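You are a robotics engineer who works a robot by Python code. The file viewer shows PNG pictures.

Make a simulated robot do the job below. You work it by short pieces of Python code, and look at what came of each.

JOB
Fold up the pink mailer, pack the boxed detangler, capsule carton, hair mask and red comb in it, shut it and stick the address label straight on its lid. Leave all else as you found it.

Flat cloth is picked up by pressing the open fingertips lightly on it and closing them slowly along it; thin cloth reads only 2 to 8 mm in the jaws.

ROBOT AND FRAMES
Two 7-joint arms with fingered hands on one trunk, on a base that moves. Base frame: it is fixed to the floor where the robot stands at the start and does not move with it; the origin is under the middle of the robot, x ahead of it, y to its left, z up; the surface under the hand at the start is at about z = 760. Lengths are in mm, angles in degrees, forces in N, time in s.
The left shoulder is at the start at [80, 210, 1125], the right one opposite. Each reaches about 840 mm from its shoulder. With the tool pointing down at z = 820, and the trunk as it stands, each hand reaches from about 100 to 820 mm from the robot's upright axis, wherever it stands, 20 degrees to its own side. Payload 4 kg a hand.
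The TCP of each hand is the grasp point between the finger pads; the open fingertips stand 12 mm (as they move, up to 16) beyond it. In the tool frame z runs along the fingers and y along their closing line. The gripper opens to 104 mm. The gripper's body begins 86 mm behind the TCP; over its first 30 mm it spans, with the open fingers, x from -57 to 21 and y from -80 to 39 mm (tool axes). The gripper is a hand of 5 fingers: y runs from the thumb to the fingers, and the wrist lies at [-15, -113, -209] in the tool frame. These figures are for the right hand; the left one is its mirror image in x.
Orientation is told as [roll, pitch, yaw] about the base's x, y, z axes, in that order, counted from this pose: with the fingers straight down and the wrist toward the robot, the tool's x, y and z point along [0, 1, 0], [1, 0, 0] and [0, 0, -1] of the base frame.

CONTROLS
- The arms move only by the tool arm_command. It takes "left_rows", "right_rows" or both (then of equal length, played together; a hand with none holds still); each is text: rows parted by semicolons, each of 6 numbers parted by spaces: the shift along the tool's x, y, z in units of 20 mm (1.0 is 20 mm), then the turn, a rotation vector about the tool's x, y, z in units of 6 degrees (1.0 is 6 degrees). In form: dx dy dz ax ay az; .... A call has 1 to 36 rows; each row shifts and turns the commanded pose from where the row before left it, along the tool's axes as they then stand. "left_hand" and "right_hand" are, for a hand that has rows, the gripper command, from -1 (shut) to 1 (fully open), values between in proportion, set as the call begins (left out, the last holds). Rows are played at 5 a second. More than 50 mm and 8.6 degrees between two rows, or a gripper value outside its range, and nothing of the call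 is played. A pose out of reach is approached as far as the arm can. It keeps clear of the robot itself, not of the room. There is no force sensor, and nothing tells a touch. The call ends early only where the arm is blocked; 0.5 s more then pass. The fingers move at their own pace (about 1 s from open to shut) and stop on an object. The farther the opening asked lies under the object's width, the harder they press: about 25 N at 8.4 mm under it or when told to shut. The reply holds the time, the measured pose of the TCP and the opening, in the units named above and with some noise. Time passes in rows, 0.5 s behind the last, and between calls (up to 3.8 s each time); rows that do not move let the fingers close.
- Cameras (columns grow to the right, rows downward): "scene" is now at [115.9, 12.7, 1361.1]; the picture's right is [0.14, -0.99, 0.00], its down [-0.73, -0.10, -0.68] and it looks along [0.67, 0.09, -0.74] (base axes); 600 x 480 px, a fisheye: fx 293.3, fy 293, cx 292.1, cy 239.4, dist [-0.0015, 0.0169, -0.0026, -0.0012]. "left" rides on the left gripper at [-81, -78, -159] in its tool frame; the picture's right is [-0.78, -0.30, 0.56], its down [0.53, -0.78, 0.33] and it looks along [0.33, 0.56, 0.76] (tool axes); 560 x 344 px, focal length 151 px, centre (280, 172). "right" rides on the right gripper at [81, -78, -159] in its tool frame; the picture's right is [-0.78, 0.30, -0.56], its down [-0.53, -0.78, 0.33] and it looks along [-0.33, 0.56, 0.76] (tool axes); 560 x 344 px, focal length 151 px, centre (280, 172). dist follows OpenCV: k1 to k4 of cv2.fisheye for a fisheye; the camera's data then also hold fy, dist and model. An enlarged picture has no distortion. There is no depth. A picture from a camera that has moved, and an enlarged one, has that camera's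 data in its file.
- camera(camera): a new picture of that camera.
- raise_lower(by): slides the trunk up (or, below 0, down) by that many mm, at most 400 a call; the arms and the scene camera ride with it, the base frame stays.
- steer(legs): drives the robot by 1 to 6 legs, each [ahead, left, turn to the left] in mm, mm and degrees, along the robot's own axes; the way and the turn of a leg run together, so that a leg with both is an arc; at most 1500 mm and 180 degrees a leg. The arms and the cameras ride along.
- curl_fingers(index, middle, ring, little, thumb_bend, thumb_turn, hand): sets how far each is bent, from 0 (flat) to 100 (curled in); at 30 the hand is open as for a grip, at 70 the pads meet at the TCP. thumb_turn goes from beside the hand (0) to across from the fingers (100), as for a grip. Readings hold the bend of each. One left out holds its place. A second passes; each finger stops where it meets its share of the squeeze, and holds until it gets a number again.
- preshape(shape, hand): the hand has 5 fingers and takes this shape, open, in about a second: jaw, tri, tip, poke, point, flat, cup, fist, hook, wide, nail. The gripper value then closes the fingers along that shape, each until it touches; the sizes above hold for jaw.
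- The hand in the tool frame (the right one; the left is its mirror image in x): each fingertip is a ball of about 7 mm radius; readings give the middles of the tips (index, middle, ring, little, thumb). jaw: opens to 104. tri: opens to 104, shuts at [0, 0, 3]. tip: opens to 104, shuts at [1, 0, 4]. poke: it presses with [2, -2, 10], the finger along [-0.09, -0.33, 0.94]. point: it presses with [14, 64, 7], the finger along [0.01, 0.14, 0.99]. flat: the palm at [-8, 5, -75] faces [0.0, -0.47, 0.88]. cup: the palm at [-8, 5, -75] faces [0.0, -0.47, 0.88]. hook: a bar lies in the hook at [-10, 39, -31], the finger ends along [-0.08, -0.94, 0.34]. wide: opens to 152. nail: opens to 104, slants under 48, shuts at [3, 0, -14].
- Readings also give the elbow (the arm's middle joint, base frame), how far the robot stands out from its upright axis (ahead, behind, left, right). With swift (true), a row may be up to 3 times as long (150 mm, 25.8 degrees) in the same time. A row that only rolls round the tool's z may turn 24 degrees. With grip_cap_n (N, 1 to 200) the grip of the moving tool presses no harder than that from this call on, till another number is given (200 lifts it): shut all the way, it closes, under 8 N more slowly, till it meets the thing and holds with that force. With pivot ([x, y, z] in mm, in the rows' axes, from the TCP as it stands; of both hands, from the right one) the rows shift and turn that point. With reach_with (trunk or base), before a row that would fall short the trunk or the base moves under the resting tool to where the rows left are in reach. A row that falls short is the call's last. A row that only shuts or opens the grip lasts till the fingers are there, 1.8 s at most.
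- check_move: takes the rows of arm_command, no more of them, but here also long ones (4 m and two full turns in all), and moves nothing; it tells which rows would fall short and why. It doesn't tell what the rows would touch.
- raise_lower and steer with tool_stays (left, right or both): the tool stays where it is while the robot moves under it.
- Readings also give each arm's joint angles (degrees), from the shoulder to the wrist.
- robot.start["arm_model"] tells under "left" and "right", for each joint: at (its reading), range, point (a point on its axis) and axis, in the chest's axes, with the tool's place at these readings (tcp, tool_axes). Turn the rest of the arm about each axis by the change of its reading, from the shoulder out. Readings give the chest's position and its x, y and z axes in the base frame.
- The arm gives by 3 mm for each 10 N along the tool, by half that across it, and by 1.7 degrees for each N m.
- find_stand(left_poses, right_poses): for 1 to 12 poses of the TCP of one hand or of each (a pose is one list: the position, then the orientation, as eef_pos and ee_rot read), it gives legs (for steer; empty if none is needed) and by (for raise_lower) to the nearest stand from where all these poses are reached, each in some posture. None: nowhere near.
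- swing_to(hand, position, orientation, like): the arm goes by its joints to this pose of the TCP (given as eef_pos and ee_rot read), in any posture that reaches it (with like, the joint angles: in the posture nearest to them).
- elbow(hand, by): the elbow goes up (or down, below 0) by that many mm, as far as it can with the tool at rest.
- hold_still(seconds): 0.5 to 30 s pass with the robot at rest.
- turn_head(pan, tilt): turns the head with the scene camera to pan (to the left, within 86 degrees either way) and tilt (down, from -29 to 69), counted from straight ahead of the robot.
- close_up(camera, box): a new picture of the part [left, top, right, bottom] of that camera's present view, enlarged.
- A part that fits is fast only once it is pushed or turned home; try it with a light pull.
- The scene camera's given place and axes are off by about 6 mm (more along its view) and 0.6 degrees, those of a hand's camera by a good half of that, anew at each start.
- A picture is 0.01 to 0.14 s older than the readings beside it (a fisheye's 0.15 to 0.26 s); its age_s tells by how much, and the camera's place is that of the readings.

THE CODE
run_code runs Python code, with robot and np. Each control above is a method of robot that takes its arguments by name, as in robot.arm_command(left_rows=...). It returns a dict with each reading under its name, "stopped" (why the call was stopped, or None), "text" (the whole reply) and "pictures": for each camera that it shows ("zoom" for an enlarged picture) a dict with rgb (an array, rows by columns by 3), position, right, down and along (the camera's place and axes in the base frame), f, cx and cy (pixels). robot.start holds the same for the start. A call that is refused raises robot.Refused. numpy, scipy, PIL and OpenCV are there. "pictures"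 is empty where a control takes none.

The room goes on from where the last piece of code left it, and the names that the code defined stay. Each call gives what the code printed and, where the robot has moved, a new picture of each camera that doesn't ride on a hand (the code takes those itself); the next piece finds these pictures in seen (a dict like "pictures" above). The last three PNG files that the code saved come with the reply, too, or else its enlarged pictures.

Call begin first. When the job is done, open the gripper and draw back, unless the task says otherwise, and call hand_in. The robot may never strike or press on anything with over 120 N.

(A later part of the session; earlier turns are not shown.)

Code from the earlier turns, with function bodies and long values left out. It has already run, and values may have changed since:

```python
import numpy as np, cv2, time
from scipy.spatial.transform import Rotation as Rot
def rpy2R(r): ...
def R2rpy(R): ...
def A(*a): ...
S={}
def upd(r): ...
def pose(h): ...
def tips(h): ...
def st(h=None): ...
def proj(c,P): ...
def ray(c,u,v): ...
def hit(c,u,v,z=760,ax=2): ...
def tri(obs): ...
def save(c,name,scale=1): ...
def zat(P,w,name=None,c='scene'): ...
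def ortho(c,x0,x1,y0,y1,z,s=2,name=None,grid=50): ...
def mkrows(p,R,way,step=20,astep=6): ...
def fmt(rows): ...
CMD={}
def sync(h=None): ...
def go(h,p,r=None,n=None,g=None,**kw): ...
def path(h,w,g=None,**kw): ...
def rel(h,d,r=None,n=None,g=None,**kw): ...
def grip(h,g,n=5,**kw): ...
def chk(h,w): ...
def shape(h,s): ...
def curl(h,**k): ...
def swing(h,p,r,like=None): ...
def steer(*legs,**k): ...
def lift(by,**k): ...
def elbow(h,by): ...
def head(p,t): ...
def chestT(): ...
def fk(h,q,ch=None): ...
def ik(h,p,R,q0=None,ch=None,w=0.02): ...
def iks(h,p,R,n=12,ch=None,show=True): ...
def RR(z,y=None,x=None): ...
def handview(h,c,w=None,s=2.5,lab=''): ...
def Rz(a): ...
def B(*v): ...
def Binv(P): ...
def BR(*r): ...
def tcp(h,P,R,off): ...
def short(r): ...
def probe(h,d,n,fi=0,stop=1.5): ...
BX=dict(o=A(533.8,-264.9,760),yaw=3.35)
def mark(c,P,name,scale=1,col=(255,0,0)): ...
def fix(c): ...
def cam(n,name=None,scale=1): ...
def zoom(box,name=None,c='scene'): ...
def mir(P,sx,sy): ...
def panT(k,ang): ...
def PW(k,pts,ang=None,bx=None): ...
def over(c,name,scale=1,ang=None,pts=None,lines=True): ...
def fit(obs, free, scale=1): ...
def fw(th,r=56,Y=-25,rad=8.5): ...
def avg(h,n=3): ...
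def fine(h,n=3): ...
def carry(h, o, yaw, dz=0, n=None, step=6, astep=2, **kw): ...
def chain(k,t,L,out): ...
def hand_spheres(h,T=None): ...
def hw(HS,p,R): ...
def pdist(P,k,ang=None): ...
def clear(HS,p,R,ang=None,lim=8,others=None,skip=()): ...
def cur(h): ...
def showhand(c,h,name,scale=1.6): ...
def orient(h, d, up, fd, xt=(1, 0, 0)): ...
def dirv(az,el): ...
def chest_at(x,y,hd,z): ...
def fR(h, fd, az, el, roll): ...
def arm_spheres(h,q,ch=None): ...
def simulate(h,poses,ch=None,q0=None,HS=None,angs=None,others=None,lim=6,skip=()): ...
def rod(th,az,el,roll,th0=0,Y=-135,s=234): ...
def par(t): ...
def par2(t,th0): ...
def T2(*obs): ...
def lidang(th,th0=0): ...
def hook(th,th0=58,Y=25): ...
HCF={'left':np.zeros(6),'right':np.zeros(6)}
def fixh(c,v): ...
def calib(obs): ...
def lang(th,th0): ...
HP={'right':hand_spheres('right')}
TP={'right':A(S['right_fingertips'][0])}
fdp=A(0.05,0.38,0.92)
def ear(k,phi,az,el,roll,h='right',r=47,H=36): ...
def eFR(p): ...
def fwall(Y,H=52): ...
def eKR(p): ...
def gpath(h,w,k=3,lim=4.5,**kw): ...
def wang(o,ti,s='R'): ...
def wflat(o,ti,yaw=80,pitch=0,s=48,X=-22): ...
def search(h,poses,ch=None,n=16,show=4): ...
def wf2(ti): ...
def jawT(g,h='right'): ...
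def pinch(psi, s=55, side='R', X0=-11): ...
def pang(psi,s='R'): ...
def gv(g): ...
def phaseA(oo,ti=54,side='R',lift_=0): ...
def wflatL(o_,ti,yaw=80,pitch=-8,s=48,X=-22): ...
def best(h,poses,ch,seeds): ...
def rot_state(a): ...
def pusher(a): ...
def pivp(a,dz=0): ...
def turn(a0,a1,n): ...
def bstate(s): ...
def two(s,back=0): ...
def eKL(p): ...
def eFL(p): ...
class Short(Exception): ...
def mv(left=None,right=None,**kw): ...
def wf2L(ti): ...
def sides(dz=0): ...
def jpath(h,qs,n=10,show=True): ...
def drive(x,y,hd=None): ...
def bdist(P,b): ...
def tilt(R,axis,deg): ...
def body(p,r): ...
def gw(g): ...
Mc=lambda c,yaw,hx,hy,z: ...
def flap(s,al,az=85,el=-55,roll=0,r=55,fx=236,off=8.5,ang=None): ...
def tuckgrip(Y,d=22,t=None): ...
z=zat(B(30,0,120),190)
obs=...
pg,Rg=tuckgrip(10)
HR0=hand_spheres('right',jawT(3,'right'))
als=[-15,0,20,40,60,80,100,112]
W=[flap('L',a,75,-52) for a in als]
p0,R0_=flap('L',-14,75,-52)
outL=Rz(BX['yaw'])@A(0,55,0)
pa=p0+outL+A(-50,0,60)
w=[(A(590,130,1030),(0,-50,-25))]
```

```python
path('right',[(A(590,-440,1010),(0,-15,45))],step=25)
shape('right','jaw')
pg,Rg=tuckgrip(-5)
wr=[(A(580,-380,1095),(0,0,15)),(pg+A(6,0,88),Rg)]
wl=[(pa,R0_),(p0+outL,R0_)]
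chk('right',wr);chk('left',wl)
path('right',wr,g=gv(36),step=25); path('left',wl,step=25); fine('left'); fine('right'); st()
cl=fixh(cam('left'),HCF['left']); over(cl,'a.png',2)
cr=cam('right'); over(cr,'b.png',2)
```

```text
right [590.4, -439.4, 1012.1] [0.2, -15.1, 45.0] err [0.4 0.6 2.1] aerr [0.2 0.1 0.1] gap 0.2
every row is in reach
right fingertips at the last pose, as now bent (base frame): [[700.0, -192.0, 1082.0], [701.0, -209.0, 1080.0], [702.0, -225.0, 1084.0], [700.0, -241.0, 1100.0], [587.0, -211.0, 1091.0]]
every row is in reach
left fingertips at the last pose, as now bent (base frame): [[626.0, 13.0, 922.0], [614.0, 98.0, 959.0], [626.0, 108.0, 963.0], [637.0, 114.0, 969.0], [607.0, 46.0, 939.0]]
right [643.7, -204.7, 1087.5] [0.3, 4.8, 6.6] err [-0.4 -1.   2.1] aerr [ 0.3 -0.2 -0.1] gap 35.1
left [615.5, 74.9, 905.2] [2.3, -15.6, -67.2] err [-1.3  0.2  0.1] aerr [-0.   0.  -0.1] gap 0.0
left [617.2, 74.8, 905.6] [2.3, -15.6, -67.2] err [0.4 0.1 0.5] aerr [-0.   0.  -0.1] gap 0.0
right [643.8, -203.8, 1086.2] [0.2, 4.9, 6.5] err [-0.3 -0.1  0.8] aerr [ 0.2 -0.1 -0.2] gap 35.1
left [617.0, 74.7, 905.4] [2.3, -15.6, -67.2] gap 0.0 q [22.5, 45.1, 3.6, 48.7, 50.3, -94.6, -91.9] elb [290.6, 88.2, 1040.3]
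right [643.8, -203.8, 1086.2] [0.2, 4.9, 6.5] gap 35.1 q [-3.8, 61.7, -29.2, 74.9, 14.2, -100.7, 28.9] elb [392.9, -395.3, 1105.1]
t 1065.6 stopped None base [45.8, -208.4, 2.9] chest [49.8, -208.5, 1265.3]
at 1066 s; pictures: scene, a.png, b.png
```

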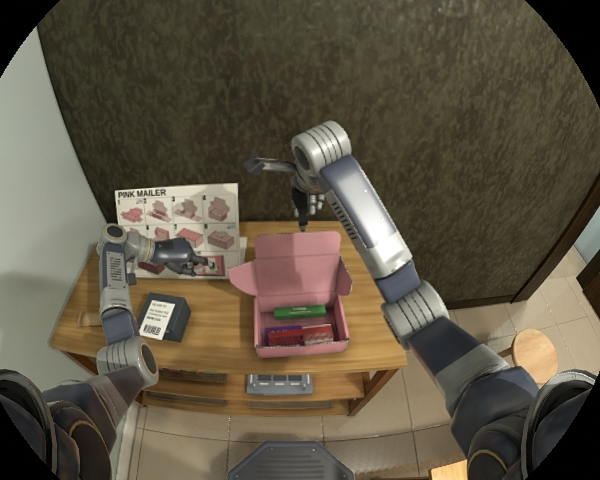

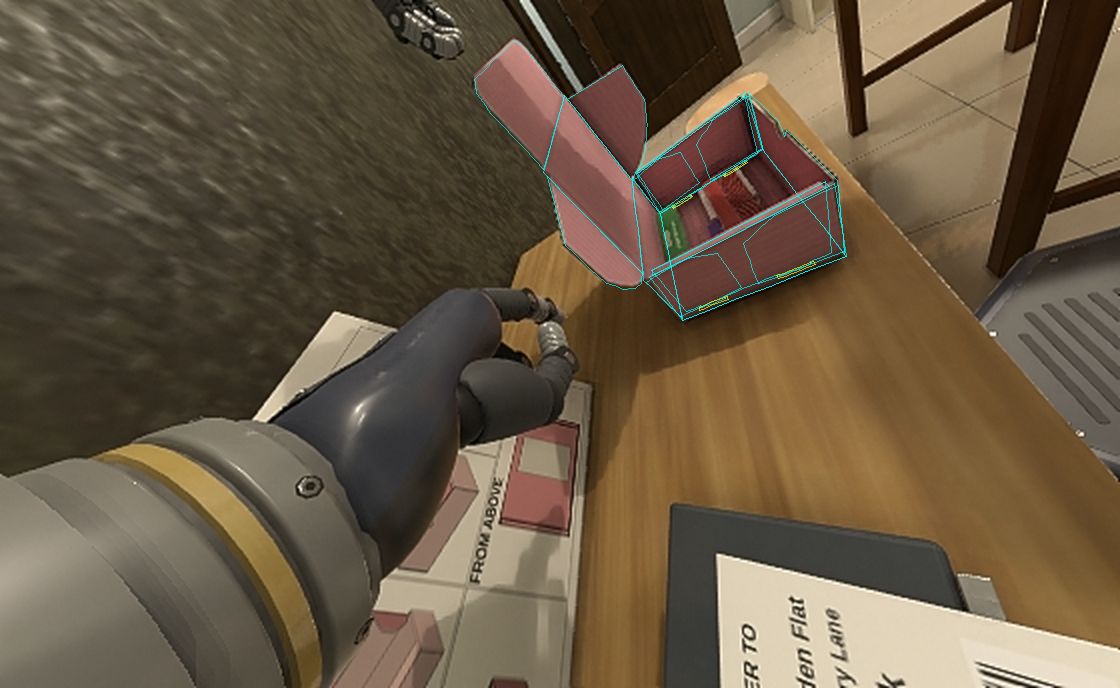

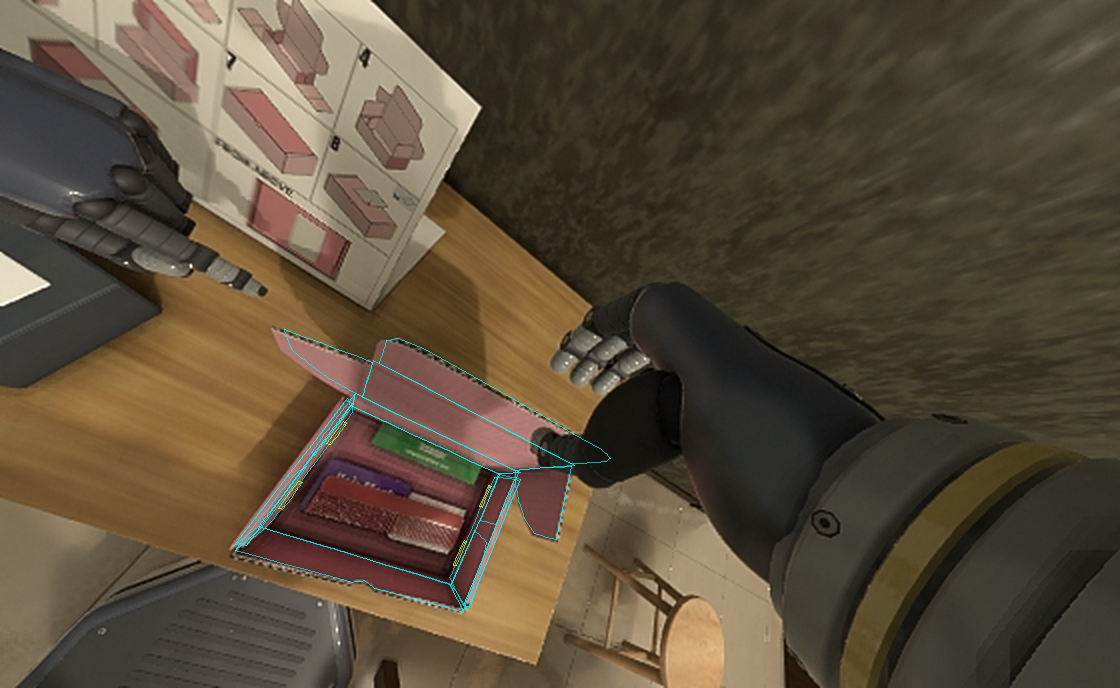

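```python
go('right',pg,Rg,step=15); grip('right',-1,n=6,grip_cap_n=20)
go('left',p0,R0_,step=12)
path('left',[flap('L',a,75,-52,r=53) for a in range(-5,46,10)],step=12)
z=zat(B(60,110,130),140); over(z,'a.png',1.3,ang={'wL':40},pts=tips('left')[:1])
path('left',[flap('L',a,75,-52,r=52) for a in range(55,86,10)],step=12)
z=zat(B(60,110,130),140); over(z,'b.png',1.3,ang={'wL':85},pts=tips('left')[:1])
cr=cam('right'); over(cr,'c.png',2,ang={'wL':85})
```

```text
right [638.8, -202.6, 997.6] [0.1, 5.0, 7.1] err [0.7 1.1 0.2] aerr [ 0.1 -0.   0.4] gap 35.1
right [638.8, -202.5, 997.3] [0.3, 5.1, 7.2] err [ 0.7  1.2 -0.1] aerr [0.3 0.1 0.5] gap 0.0
left [623.7, 20.7, 905.2] [2.2, -15.7, -67.1] err [0.5 0.6 0.1] aerr [-0.2  0.1  0. ] gap 0.0
left [571.3, 6.9, 910.6] [2.2, -15.6, -67.0] err [-0.4  0.8  0.3] aerr [-0.1  0.1  0.1] gap 95.9
left [555.5, -27.4, 912.1] [2.2, -15.6, -67.1] err [-0.4 -1.  -0.1] aerr [-0.1  0.1  0. ] gap 95.9
at 1075 s; pictures: scene, a.png, b.png, c.png
```

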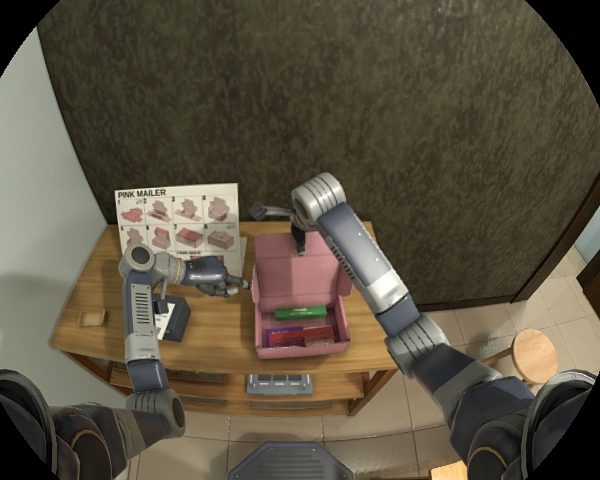

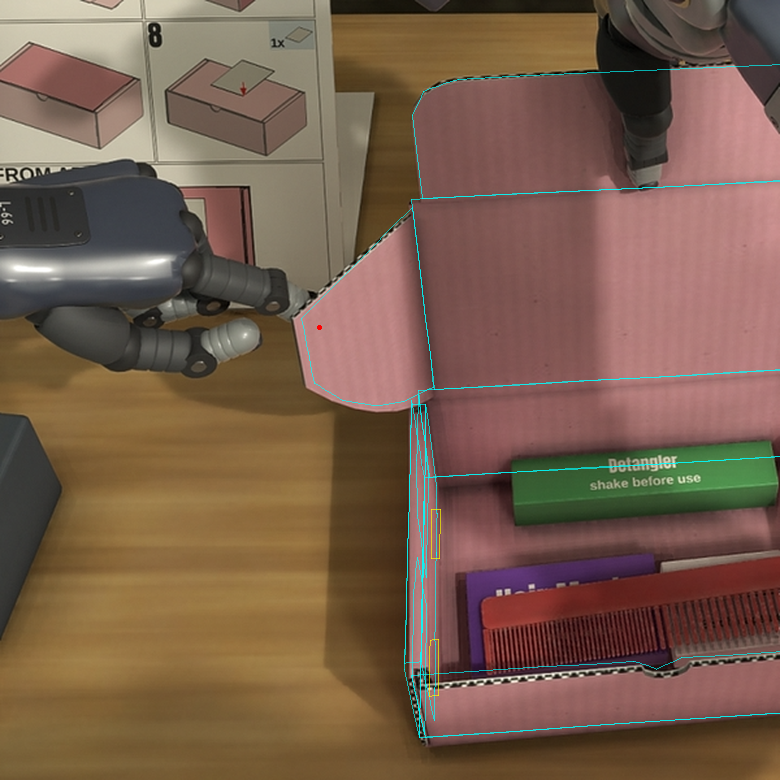

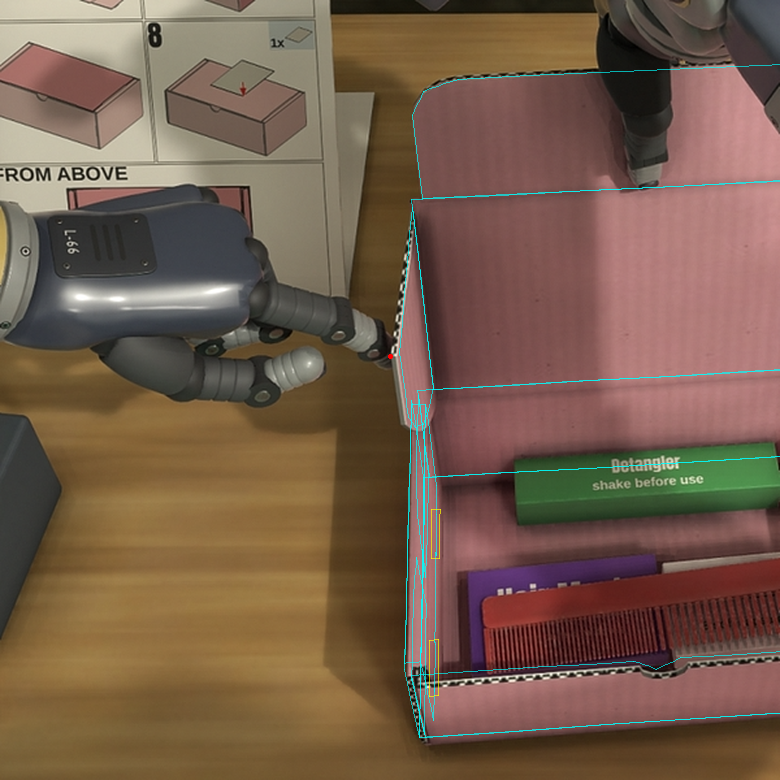

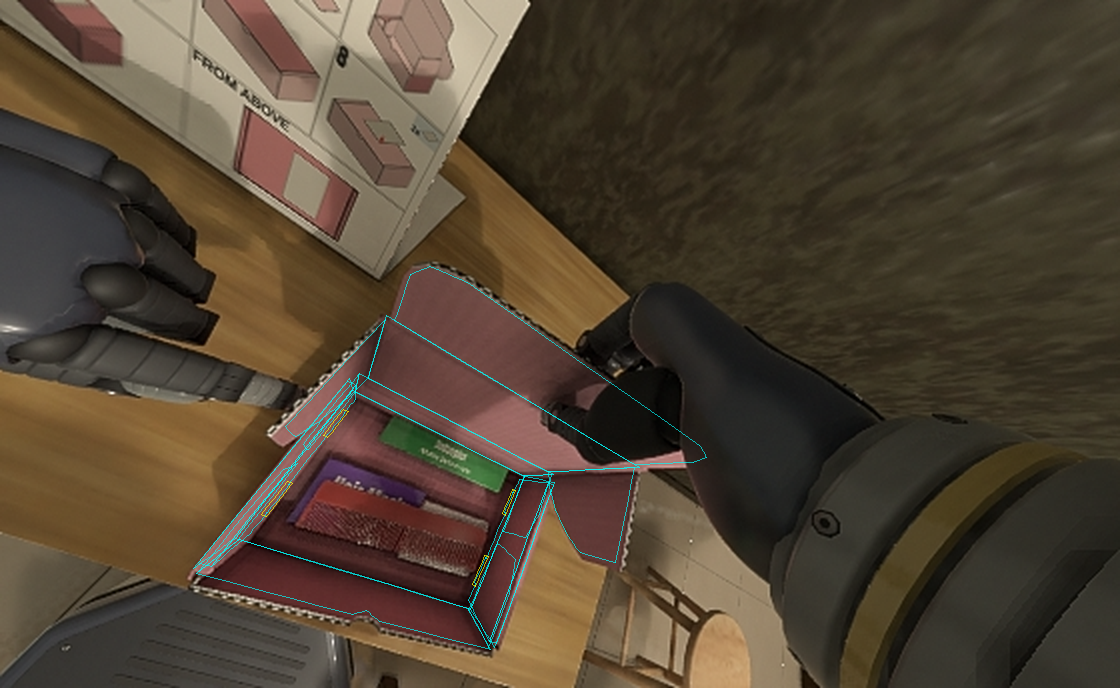

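```python
path('left',[flap('L',a,75,-52,r=52) for a in (95,104,112)],step=12)
z1=zat(B(60,100,120),140); over(z1,'a.png',1.3,ang={'wL':110},pts=tips('left')[:1])
path('left',[flap('L',a,75,-52,r=52) for a in (100,85,70,55)],step=12)
rel('left',(0,30,0))
z2=zat(B(30,30,120),190); over(z2,'b.png',1.7,ang={'wL':72})
```

```text
left [559.9, -51.8, 913.0] [2.2, -15.6, -67.2] err [ 1.5 -0.9  0.7] aerr [-0.1  0.1 -0.1] gap 0.0
left [566.2, -2.6, 910.7] [2.2, -15.7, -67.2] err [-0.1 -1.4 -0.2] aerr [-0.2  0.1 -0.1] gap 95.9
left [565.4, 29.5, 912.3] [2.3, -15.8, -67.1] err [-0.9  0.7  1.4] aerr [-0.2 -0.   0. ] gap 95.9
at 1078 s; pictures: scene, a.png, b.png
```

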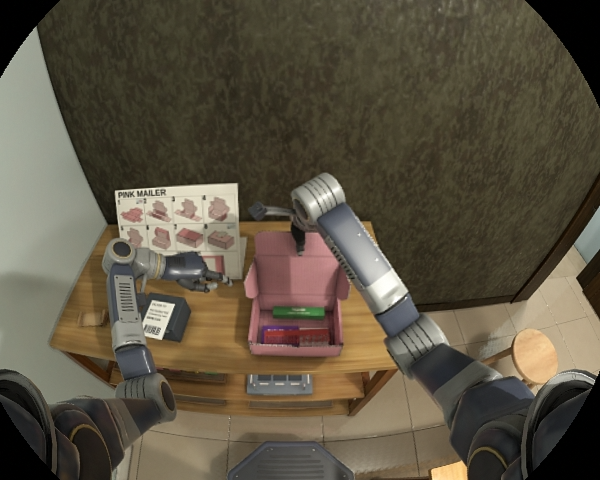

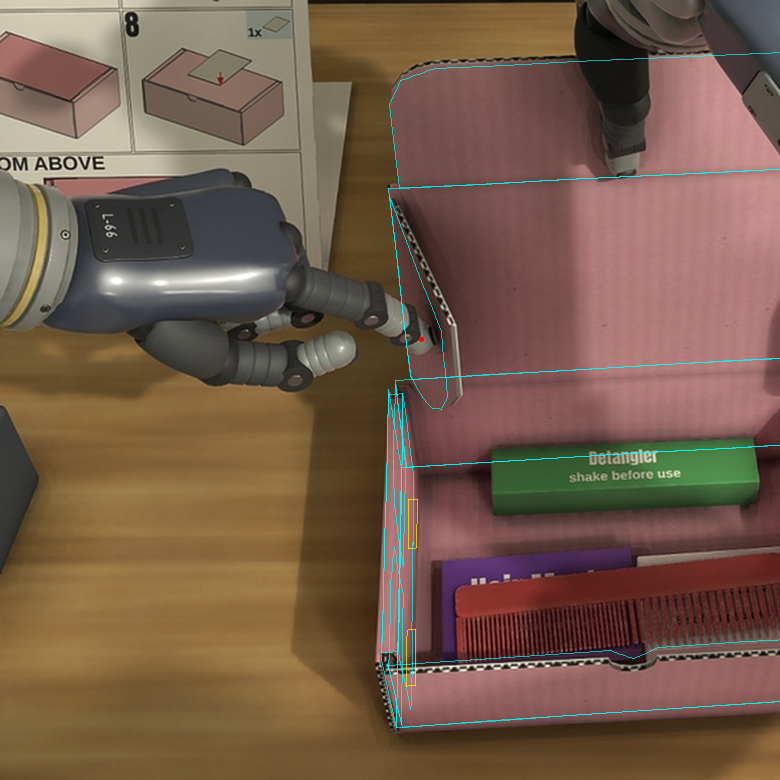

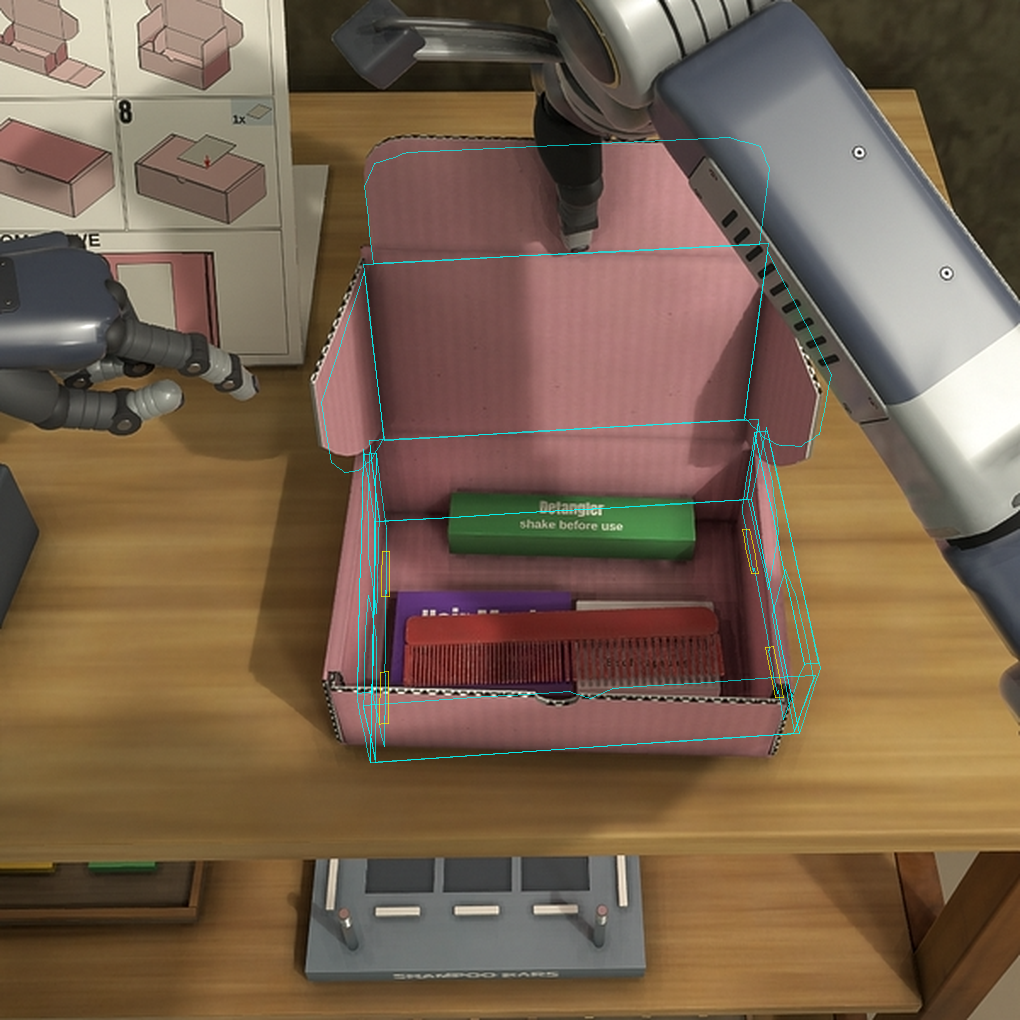

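```python
grip('right',gv(36),n=4); go('right',pg+A(4,0,88),Rg,step=20)
w=[(A(610,-330,1095),(0,-10,30))]; chk('right',w); path('right',w,step=25); st('right')
shape('right','point')
z=zat(B(30,0,120),190); over(z,'a.png',1.7,ang={'wL':72},lines=False)
cl=fixh(cam('left','b.png',2),HCF['left'])
```

```text
right [637.6, -202.5, 997.5] [0.1, 5.0, 7.0] err [-0.5  1.2  0.1] aerr [ 0.1 -0.   0.3] gap 36.1
right [642.7, -202.2, 1087.4] [0.1, 5.1, 7.0] err [0.6 1.5 2. ] aerr [0.1 0.1 0.3] gap 36.1
every row is in reach
right fingertips at the last pose, as now bent (base frame): [[629.0, -311.0, 1097.0], [638.0, -327.0, 1097.0], [645.0, -341.0, 1101.0], [652.0, -354.0, 1113.0], [589.0, -343.0, 1089.0]]
right [609.3, -329.0, 1095.0] [-0.2, -10.1, 30.0] err [-0.7  1.   0. ] aerr [-0.1 -0.2 -0. ] gap 36.1
right [609.3, -329.0, 1095.0] [-0.2, -10.1, 30.0] gap 36.1 q [21.2, 45.1, -23.8, 101.2, 33.6, -93.7, -6.4] elb [320.2, -488.4, 1041.5]
t 1084.2 stopped None base [45.8, -208.4, 2.9] chest [48.9, -209.7, 1264.1]
at 1086 s; pictures: scene, a.png, b.png
```

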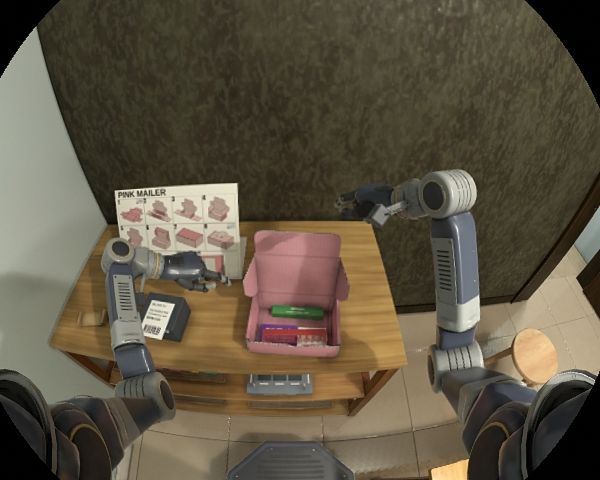

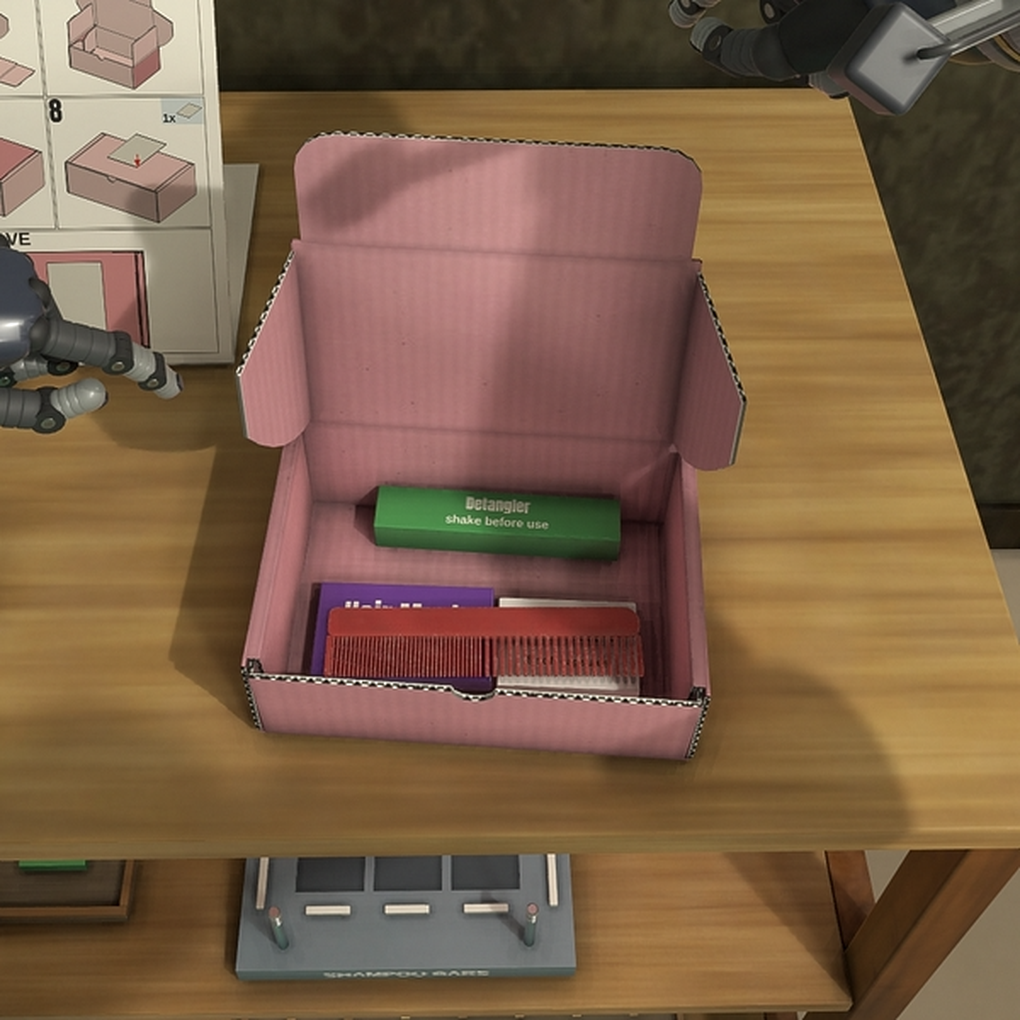

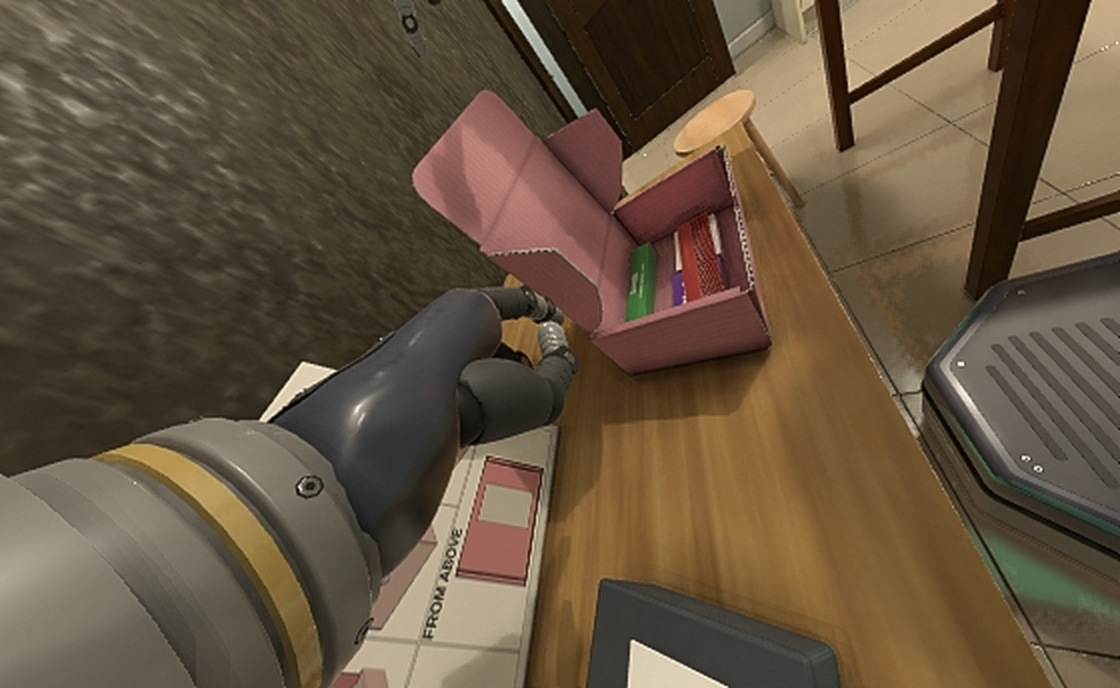

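```python
obs=[(z,'F',(-150,-113.5),(701,706)),(z,'base',(-73,-113.5),(686,757)),(z,'lid',(288,-105),(700,263)),(z,'wR',(257,-173),(742,400)),(z,'wR',(211,-173),(733,462)),
(z,'F',(-150,113.5),(251,675)),(z,'base',(-73,113.5),(262,729)),(z,'F',(-150,0),(474,690)),(z,'lid',(288,105),(294,243)),(z,'wL',(257,173),(239,372)),(z,'wL',(211,173),(247,437)),
(cl,'wL',(257,173),(553,251),2),(cl,'lid',(288,105),(482,246),2),(cl,'F',(-150,113.5),(752,288),2)]
fit(obs,['x','y','yaw','K','F','wR','wL'],1.7)
def fing(h,P,az,el,roll=0):
    R=fR(h,fdp*(A(-1,1,1) if h=='left' else 1),BX['yaw']+az,el,roll); return P-R@TP[h],R
def anvil(below=30,off=8.5,Y=10,az=-10,el=-10): return fing('left',PW('lid',[(288-below,Y,off)])[0],az,el)
def tuck(t,Y=-10,r=54,az=65,el=-60,off=8.5,ang=None): return fing('right',PW('T',[(288+r,Y,-off)],{**(ang or {}),'T':t})[0],az,el)
for el in (0,-10,-20):
    pa,Ra=anvil(el=el); print(el,pa.round(),R2rpy(Ra).round(),[clear(HP['left'],pa,Ra,{'T':t},15) for t in (90,100)])
pa,Ra=anvil(el=-5)
for cz in (1265,1180,1120):
    print(cz); simulate('left',[(pa+A(-110,10,10),Ra),(pa,Ra)],chest_at(46,-209,2.9,cz),q0=A(S['left_joint angles']),HS=HP['left'],lim=15)
ts=[-15,0,20,40,60,80,100]
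simulate('right',[tuck(t) for t in ts],chest_at(46,-209,2.9,1180),q0=A(S['right_joint angles']),HS=HP['right'],angs=[{'T':max(t,1)} for t in ts],others=hw(HP['left'],pa,Ra),lim=20)
```

```text
{'x': 542.9, 'y': -197.0, 'yaw': -1.1, 'K': 84.9, 'F': 86.8, 'wR': 72.3, 'wL': 73.3} res [1.  1.1 0.6 1.7 0.6 1.2 2.3 0.6 0.5 1.4 1.5 1.2 3.9 1.9]
0 [ 602. -171.  888.] [ -0. -68.  -8.] [['F-wrist 10', 'lid-idxT 0'], ['F-wrist 10', 'lid-idxT 0', 'T-idx0 8']]
-10 [ 593. -169.  893.] [  1. -58.  -9.] [['lid-idxT 0', 'T-idx0 10'], ['lid-idxT 0', 'T-idx0 -1', 'T-mid0 8', 'T-ring0 12']]
-20 [ 584. -167.  900.] [  1. -48.  -9.] [['lid-idxT 0', 'T-idx0 1', 'T-mid0 4', 'T-ring0 7', 'T-palm 12', 'T-lit0 14'], ['lid-idxT 0', 'T-idx0 -9', 'T-mid0 -3', 'T-ring0 2', 'T-lit0 7', 'T-palm 10']]
1265
0 e0 mg48 [-14, -18, -18, 86, 31, 37, -35] elb [  4.  30. 986.] wr [ 254. -111.  896.] [] []
1 e0 mg67 [-13, 2, -17, 69, 35, 34, -33] elb [105.  11. 965.] wr [ 364. -121.  886.] ['lid-idxT 0'] []
1180
0 e0 mg43 [-8, -22, -23, 104, 41, 24, -50] elb [-16.  22. 909.] wr [ 254. -111.  896.] [] []
1 e0 mg60 [-7, 0, -22, 87, 55, 22, -57] elb [ 95.  13. 881.] wr [ 364. -121.  886.] ['lid-idxT 0'] []
1120
0 e0 mg32 [7, -25, -34, 115, 53, 13, -68] elb [-26. -10. 854.] wr [ 254. -111.  896.] [] []
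1 e0 mg49 [5, 2, -35, 98, 87, 19, -90] elb [103.  14. 820.] wr [ 364. -121.  886.] ['lid-idxT 0'] []
0 e0 mg22 [14, 58, -21, 74, 53, -93, -36] elb [ 374. -468. 1007.] wr [ 587. -399. 1209.] ['T-thumb2 -9', 'T-mid1 5', 'T-idx1 9', 'T-ring1 20'] []
1 e0 mg21 [14, 57, -21, 78, 53, -94, -34] elb [ 371. -470. 1003.] wr [ 573. -399. 1214.] ['T-idx1 -2', 'T-mid0 1', 'T-thumbT 2', 'T-ring0 13'] []
2 e0 mg19 [15, 55, -22, 83, 53, -96, -32] elb [ 364. -471.  994.] wr [ 554. -398. 1215.] ['T-thumbT 0', 'T-idxT 0', 'T-mid1 6', 'T-ring1 18'] []
3 e0 mg17 [15, 52, -22, 88, 52, -98, -31] elb [ 354. -472.  983.] wr [ 536. -398. 1210.] ['T-idxT 0', 'T-thumbT 3', 'T-mid1 13'] []
4 e0 mg17 [16, 49, -22, 92, 52, -98, -30] elb [ 341. -472.  970.] wr [ 521. -398. 1199.] ['T-idxT 0', 'T-thumbT 10'] []
5 e0 mg18 [17, 45, -23, 95, 51, -97, -31] elb [ 327. -472.  957.] wr [ 510. -397. 1183.] ['T-idxT 0', 'T-thumb1 16'] []
6 e0 mg19 [18, 42, -24, 96, 49, -96, -32] elb [ 313. -471.  945.] wr [ 506. -397. 1165.] ['T-idxT 0'] []
at 1086 s; pictures: none, as the robot has not moved
```

```python
def fing(h,P,az,el,roll=0):
    R=fR(h,fdp*(A(-1,1,1) if h=='left' else 1),BX['yaw']+az,el,roll); return P-R@TP[h],R
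def tuck(t,Y=-10,r=54,az=65,el=-60,roll=0,off=8.5,ang=None): return fing('right',PW('T',[(288+r,Y,-off)],{**(ang or {}),'T':t})[0],az,el,roll)
res=[]
for az in (65,80,95):
  for el in (-45,-60,-70):
    for roll in (-40,-20,0,20):
        m=99
        for t in (0,20,40,70,100):
            P,r,l=hw(HP['right'],*tuck(t,az=az,el=el,roll=roll));d=pdist(P,'T',{'T':t})-r
            k=~np.isin(l,['idxT','idx2']);m=min(m,d[k].min())
        res.append((round(m,1),az,el,roll,R2rpy(tuck(0,az=az,el=el,roll=roll)[1]).round().tolist()))
for x in sorted(res,reverse=True)[:14]: print(x)
```

```text
(np.float64(0.1), 95, -70, 20, [4.0, 4.0, 74.0])
(np.float64(-0.3), 80, -70, 20, [4.0, 4.0, 59.0])
(np.float64(-0.7), 80, -60, 20, [7.0, -6.0, 59.0])
(np.float64(-0.7), 65, -70, 20, [4.0, 4.0, 44.0])
(np.float64(-1.4), 95, -70, 0, [-3.0, 2.0, 93.0])
(np.float64(-1.7), 80, -70, 0, [-3.0, 2.0, 78.0])
(np.float64(-1.9), 65, -70, 0, [-3.0, 2.0, 63.0])
(np.float64(-2.2), 95, -45, -20, [-17.0, -20.0, 112.0])
(np.float64(-2.4), 65, -60, 20, [7.0, -6.0, 44.0])
(np.float64(-2.6), 95, -45, 0, [-2.0, -23.0, 93.0])
(np.float64(-2.6), 95, -60, 0, [-3.0, -8.0, 93.0])
(np.float64(-2.6), 95, -60, -20, [-12.0, -6.0, 111.0])
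(np.float64(-2.9), 95, -70, -20, [-9.0, 3.0, 111.0])
(np.float64(-3.1), 80, -70, -20, [-9.0, 3.0, 96.0])
at 1086 s; pictures: none, as the robot has not moved
```

```python
def interp(h,w,n=5,start=None):
    p,R=start or CMD[h];o=[]
    for q,Q in [x[:2] for x in w]:
        Q=rpy2R(Q) if np.size(Q)==3 else Q;rv=Rot.from_matrix(R.T@Q).as_rotvec()
        for s in np.linspace(0,1,n+1)[1:]: o.append((p+(q-p)*s,R@Rot.from_rotvec(rv*s).as_matrix()))
        p,R=A(q),Q
    return o
def pclear(h,w,HS=None,lim=15,**k):
    HS=HS or hand_spheres(h)
    for i,(p,R) in enumerate(interp(h,w)):
        c=clear(HS,p,R,None,lim,**k)
        if c: print(' ',h,i,p.round(),c)
pa,Ra=anvil(32,el=-8); KT=dict(az=80,el=-68,roll=15)
wl=[(A(470,20,950),(0,-35,-45)),(pa+A(-120,15,25),Ra),(pa+A(-25,0,0),Ra)]
pt0,Rt=tuck(-16,**KT)
wr=[(pt0+A(0,-20,70),Rt),(pt0,Rt)]
pclear('left',wl);pclear('right',wr)
chk('left',wl);chk('right',wr)
```

```text
right 8 [ 647. -276. 1037.] ['T-thumbT 9']
  right 9 [ 647. -272. 1023.] ['T-thumb1 -4', 'T-mid1 12']
every row is in reach
left fingertips at the last pose, as now bent (base frame): [[598.0, -187.0, 944.0], [518.0, -152.0, 913.0], [515.0, -136.0, 913.0], [512.0, -124.0, 916.0], [559.0, -186.0, 931.0]]
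every row is in reach
right fingertips at the last pose, as now bent (base frame): [[664.0, -207.0, 1026.0], [656.0, -284.0, 1077.0], [669.0, -292.0, 1083.0], [680.0, -299.0, 1085.0], [647.0, -236.0, 1051.0]]
at 1086 s; pictures: scene
```

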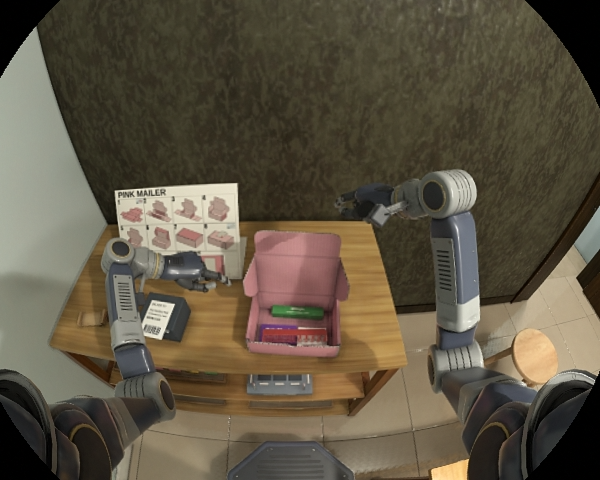

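```python
def tuck2(t,Y=-5,r=55,yaw=80,roll=0,pitch=0,off=8.5,ang=None):
    P=PW('T',[(288+r,Y,-off)],{**(ang or {}),'T':t})[0];R=BR(roll,pitch,yaw)
    return P-R@A(6,7,4),R
for yaw,roll,pitch in ((90,0,0),(80,0,0),(80,10,0),(70,10,-10),(80,10,-15)):
    print(yaw,roll,pitch)
    for t in (-15,0,30,60,95): print('  ',t,clear(HR0,*tuck2(t,yaw=yaw,roll=roll,pitch=pitch),{'T':max(t,1)},10,others=hw(HP['left'],pa,Ra)))
```

```text
90 0 0
   -15 []
   0 ['T-idx1 -1', 'T-thumb1 3']
   30 ['T-idxT 0', 'T-thumbT 5']
   60 ['T-idxT 0', 'T-thumbT 4']
   95 ['T-idxT 0', 'T-midT 0', 'T-thumbT 0', 'T-ringT 4']
80 0 0
   -15 []
   0 ['T-thumb1 -1', 'T-idx1 1']
   30 ['T-idxT 1', 'T-thumbT 3']
   60 ['T-idxT 0', 'T-thumbT 2']
   95 ['T-idxT 0', 'T-midT 0', 'T-thumbT 0', 'T-ringT 4']
80 10 0
   -15 []
   0 ['T-idxT 2', 'T-thumb1 2']
   30 ['T-idxT 1', 'T-thumbT 2']
   60 ['T-idxT 0', 'T-thumbT 1', 'T-midT 7']
   95 ['lid-litT 9', 'T-midT -3', 'T-ringT -2', 'T-thumbT -1', 'T-idxT 0', 'T-litT 8']
70 10 -10
   -15 []
   0 ['T-thumb1 -3', 'T-idxT 2']
   30 ['T-thumbT -2', 'T-idxT 1']
   60 ['T-thumbT -3', 'T-idxT 1', 'T-midT 8']
   95 ['lid-litT 10', 'T-thumbT -4', 'T-midT -2', 'T-ringT -1', 'T-idxT 1', 'T-litT 9']
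80 10 -15
   -15 []
   0 ['T-idxT 2', 'T-thumb1 2']
   30 ['T-thumbT 1', 'T-idxT 1']
   60 ['T-thumbT -2', 'T-idxT 1', 'T-midT 8']
   95 ['lid-litT 10', 'T-thumbT -5', 'T-midT -2', 'T-ringT -1', 'T-idxT 1', 'T-litT 9']
at 1086 s; pictures: none, as the robot has not moved
```

```python
shape('right','jaw'); grip('right',gv(3),n=6,grip_cap_n=15)
def TK(t,**k): return tuck2(t,Y=12,yaw=85,roll=float(np.interp(t,[0,95],[8,-8])),**k)
pa,Ra=anvil(32,el=-8,Y=5)
wl=[(A(470,20,950),(0,-35,-45)),(pa+A(-120,15,25),Ra),(pa+A(-25,0,0),Ra)]
pt0,Rt=TK(-16)
wr=[(pt0+A(0,-30,65),Rt),(pt0,Rt)]
pclear('left',wl);pclear('right',wr)
r1=chk('left',wl);r2=chk('right',wr+[TK(t) for t in (0,30,60,95)])
if 'every row' in r1['text'] and 'every row' in r2['text']:
    path('left',wl,step=25); fine('left'); path('right',wr[:1],step=25); fine('right'); path('right',wr[1:],step=15)
    go('left',pa,Ra,step=6); st()
    cr=cam('right'); over(cr,'a.png',2,pts=tips('left')[:1]); cl=fixh(cam('left'),HCF['left']); over(cl,'b.png',2)
```

```text
right [609.3, -329.1, 1095.0] [-0.3, -10.1, 30.0] err [-0.7  0.9  0. ] aerr [-0.2 -0.2 -0.1] gap 3.4
  right 7 [ 669. -207. 1053.] ['T-idxT 14']
  right 8 [ 669. -201. 1040.] ['T-idxT 15']
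every row is in reach
left fingertips at the last pose, as now bent (base frame): [[598.0, -192.0, 944.0], [518.0, -157.0, 913.0], [515.0, -141.0, 913.0], [512.0, -129.0, 916.0], [559.0, -191.0, 931.0]]
every row is in reach
right fingertips at the last pose, as now bent (base frame): [[580.0, -185.0, 986.0], [597.0, -185.0, 988.0], [614.0, -187.0, 994.0], [626.0, -186.0, 1008.0], [584.0, -203.0, 988.0]]
left [566.2, -174.8, 890.2] [1.1, -59.7, -9.4] err [-3.1 -0.6  0.1] aerr [ 0.1 -0.2 -0.2] gap 95.9
left [571.4, -175.0, 890.2] [1.0, -59.7, -9.4] err [ 2.1 -0.8  0.1] aerr [ 0.1 -0.2 -0.3] gap 95.9
right [667.8, -224.8, 1093.6] [7.9, -0.2, 84.3] err [-0.9  0.2  1.6] aerr [ 0.2 -0.1  0.4] gap 3.4
right [669.1, -225.7, 1093.1] [7.7, 0.3, 84.1] err [ 0.4 -0.7  1.1] aerr [-0.3 -0.3  0.2] gap 3.4
right [668.1, -194.3, 1026.3] [7.7, 0.3, 84.1] err [-0.6  0.7 -0.7] aerr [-0.3 -0.3  0.2] gap 3.4
left [597.4, -174.2, 890.0] [1.1, -59.8, -9.4] err [ 3.1  0.  -0.1] aerr [ 0.1 -0.3 -0.2] gap 95.9
left [597.4, -174.2, 890.0] [1.1, -59.8, -9.4] gap 95.9 q [95.9, -46.5, -55.7, 72.4, 94.5, -51.0, -151.4] elb [128.9, -220.6, 1069.3]
right [668.0, -194.4, 1026.7] [7.7, 0.3, 84.1] gap 3.4 q [-1.7, 73.8, -24.5, 28.6, 60.4, -90.7, -61.7] elb [418.4, -403.3, 1162.0]
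t 1107.6 stopped None base [45.8, -208.4, 2.9] chest [48.5, -210.2, 1264.2]
at 1108 s; pictures: scene, a.png, b.png
```

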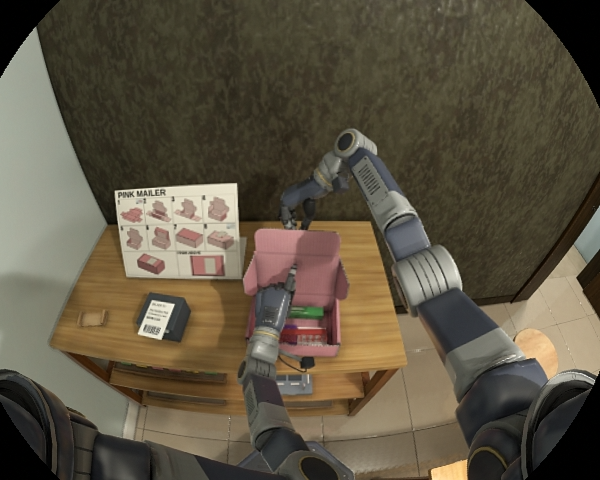

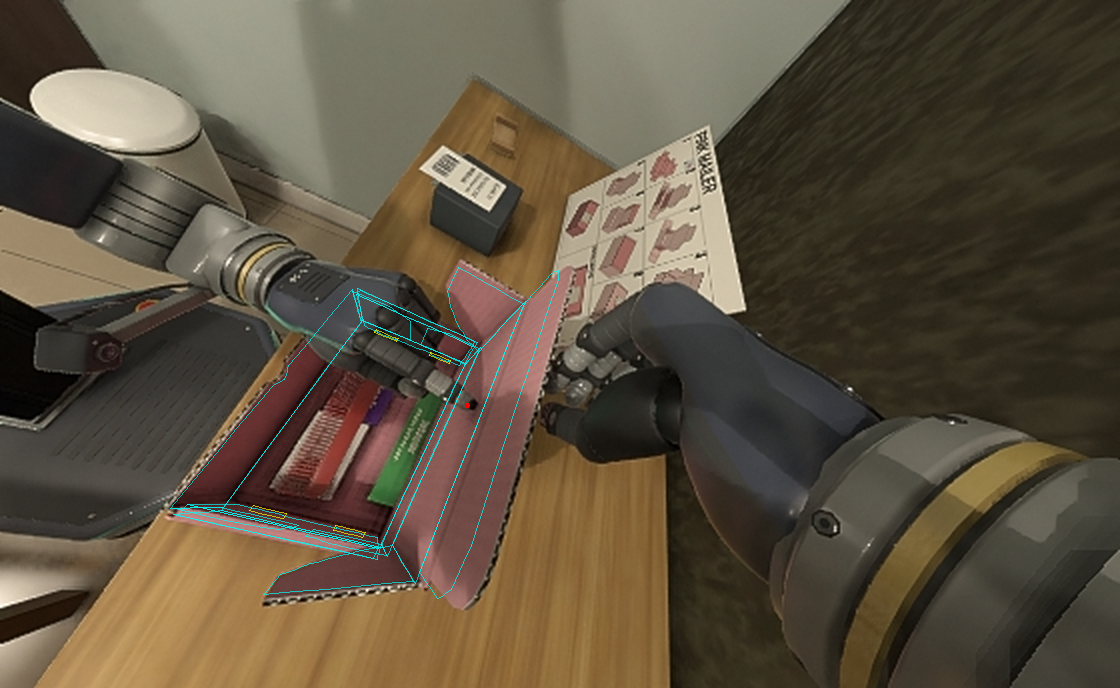

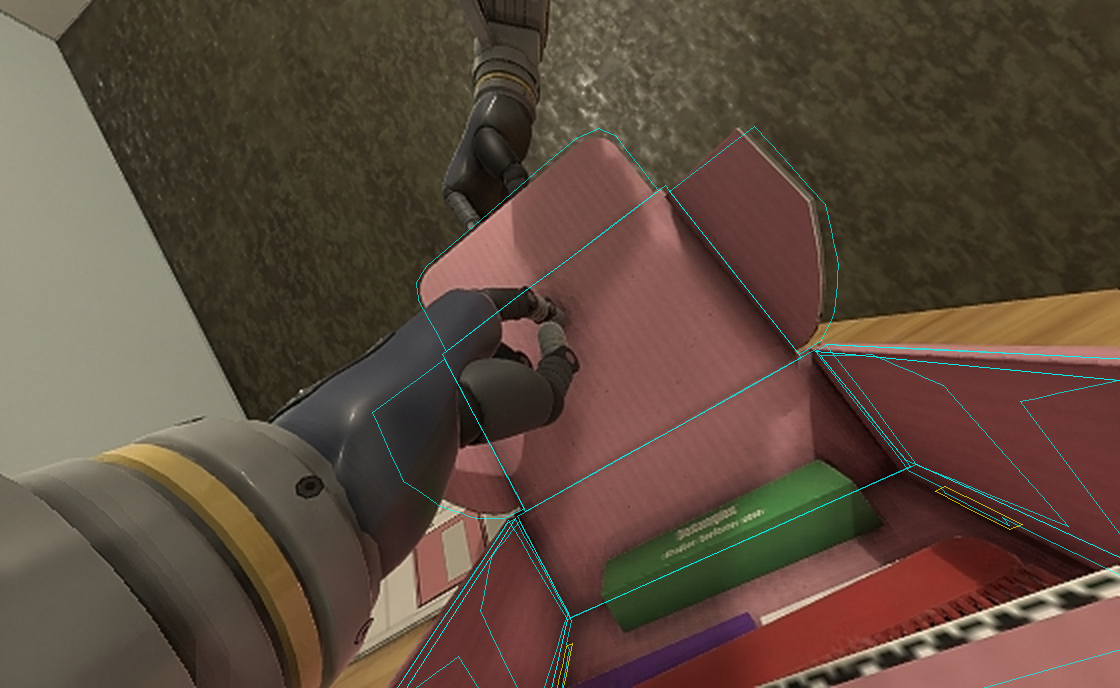

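```python
path('right',[TK(t) for t in (-5,5,15,25,35,45,55)],step=12)
cr=cam('right'); over(cr,'a.png',2,ang={'T':55},pts=tips('left')[:1]); cl=fixh(cam('left'),HCF['left']); over(cl,'b.png',2,ang={'T':55})
z=zat(B(30,0,140),190); over(z,'c.png',1.4,ang={'T':55})
```

```text
right [604.1, -193.9, 1025.3] [-1.6, 0.1, 83.5] err [ 0.3 -0.3  3.6] aerr [-0.1 -0.3 -0.4] gap 3.7
at 1109 s; pictures: scene, a.png, b.png, c.png
```

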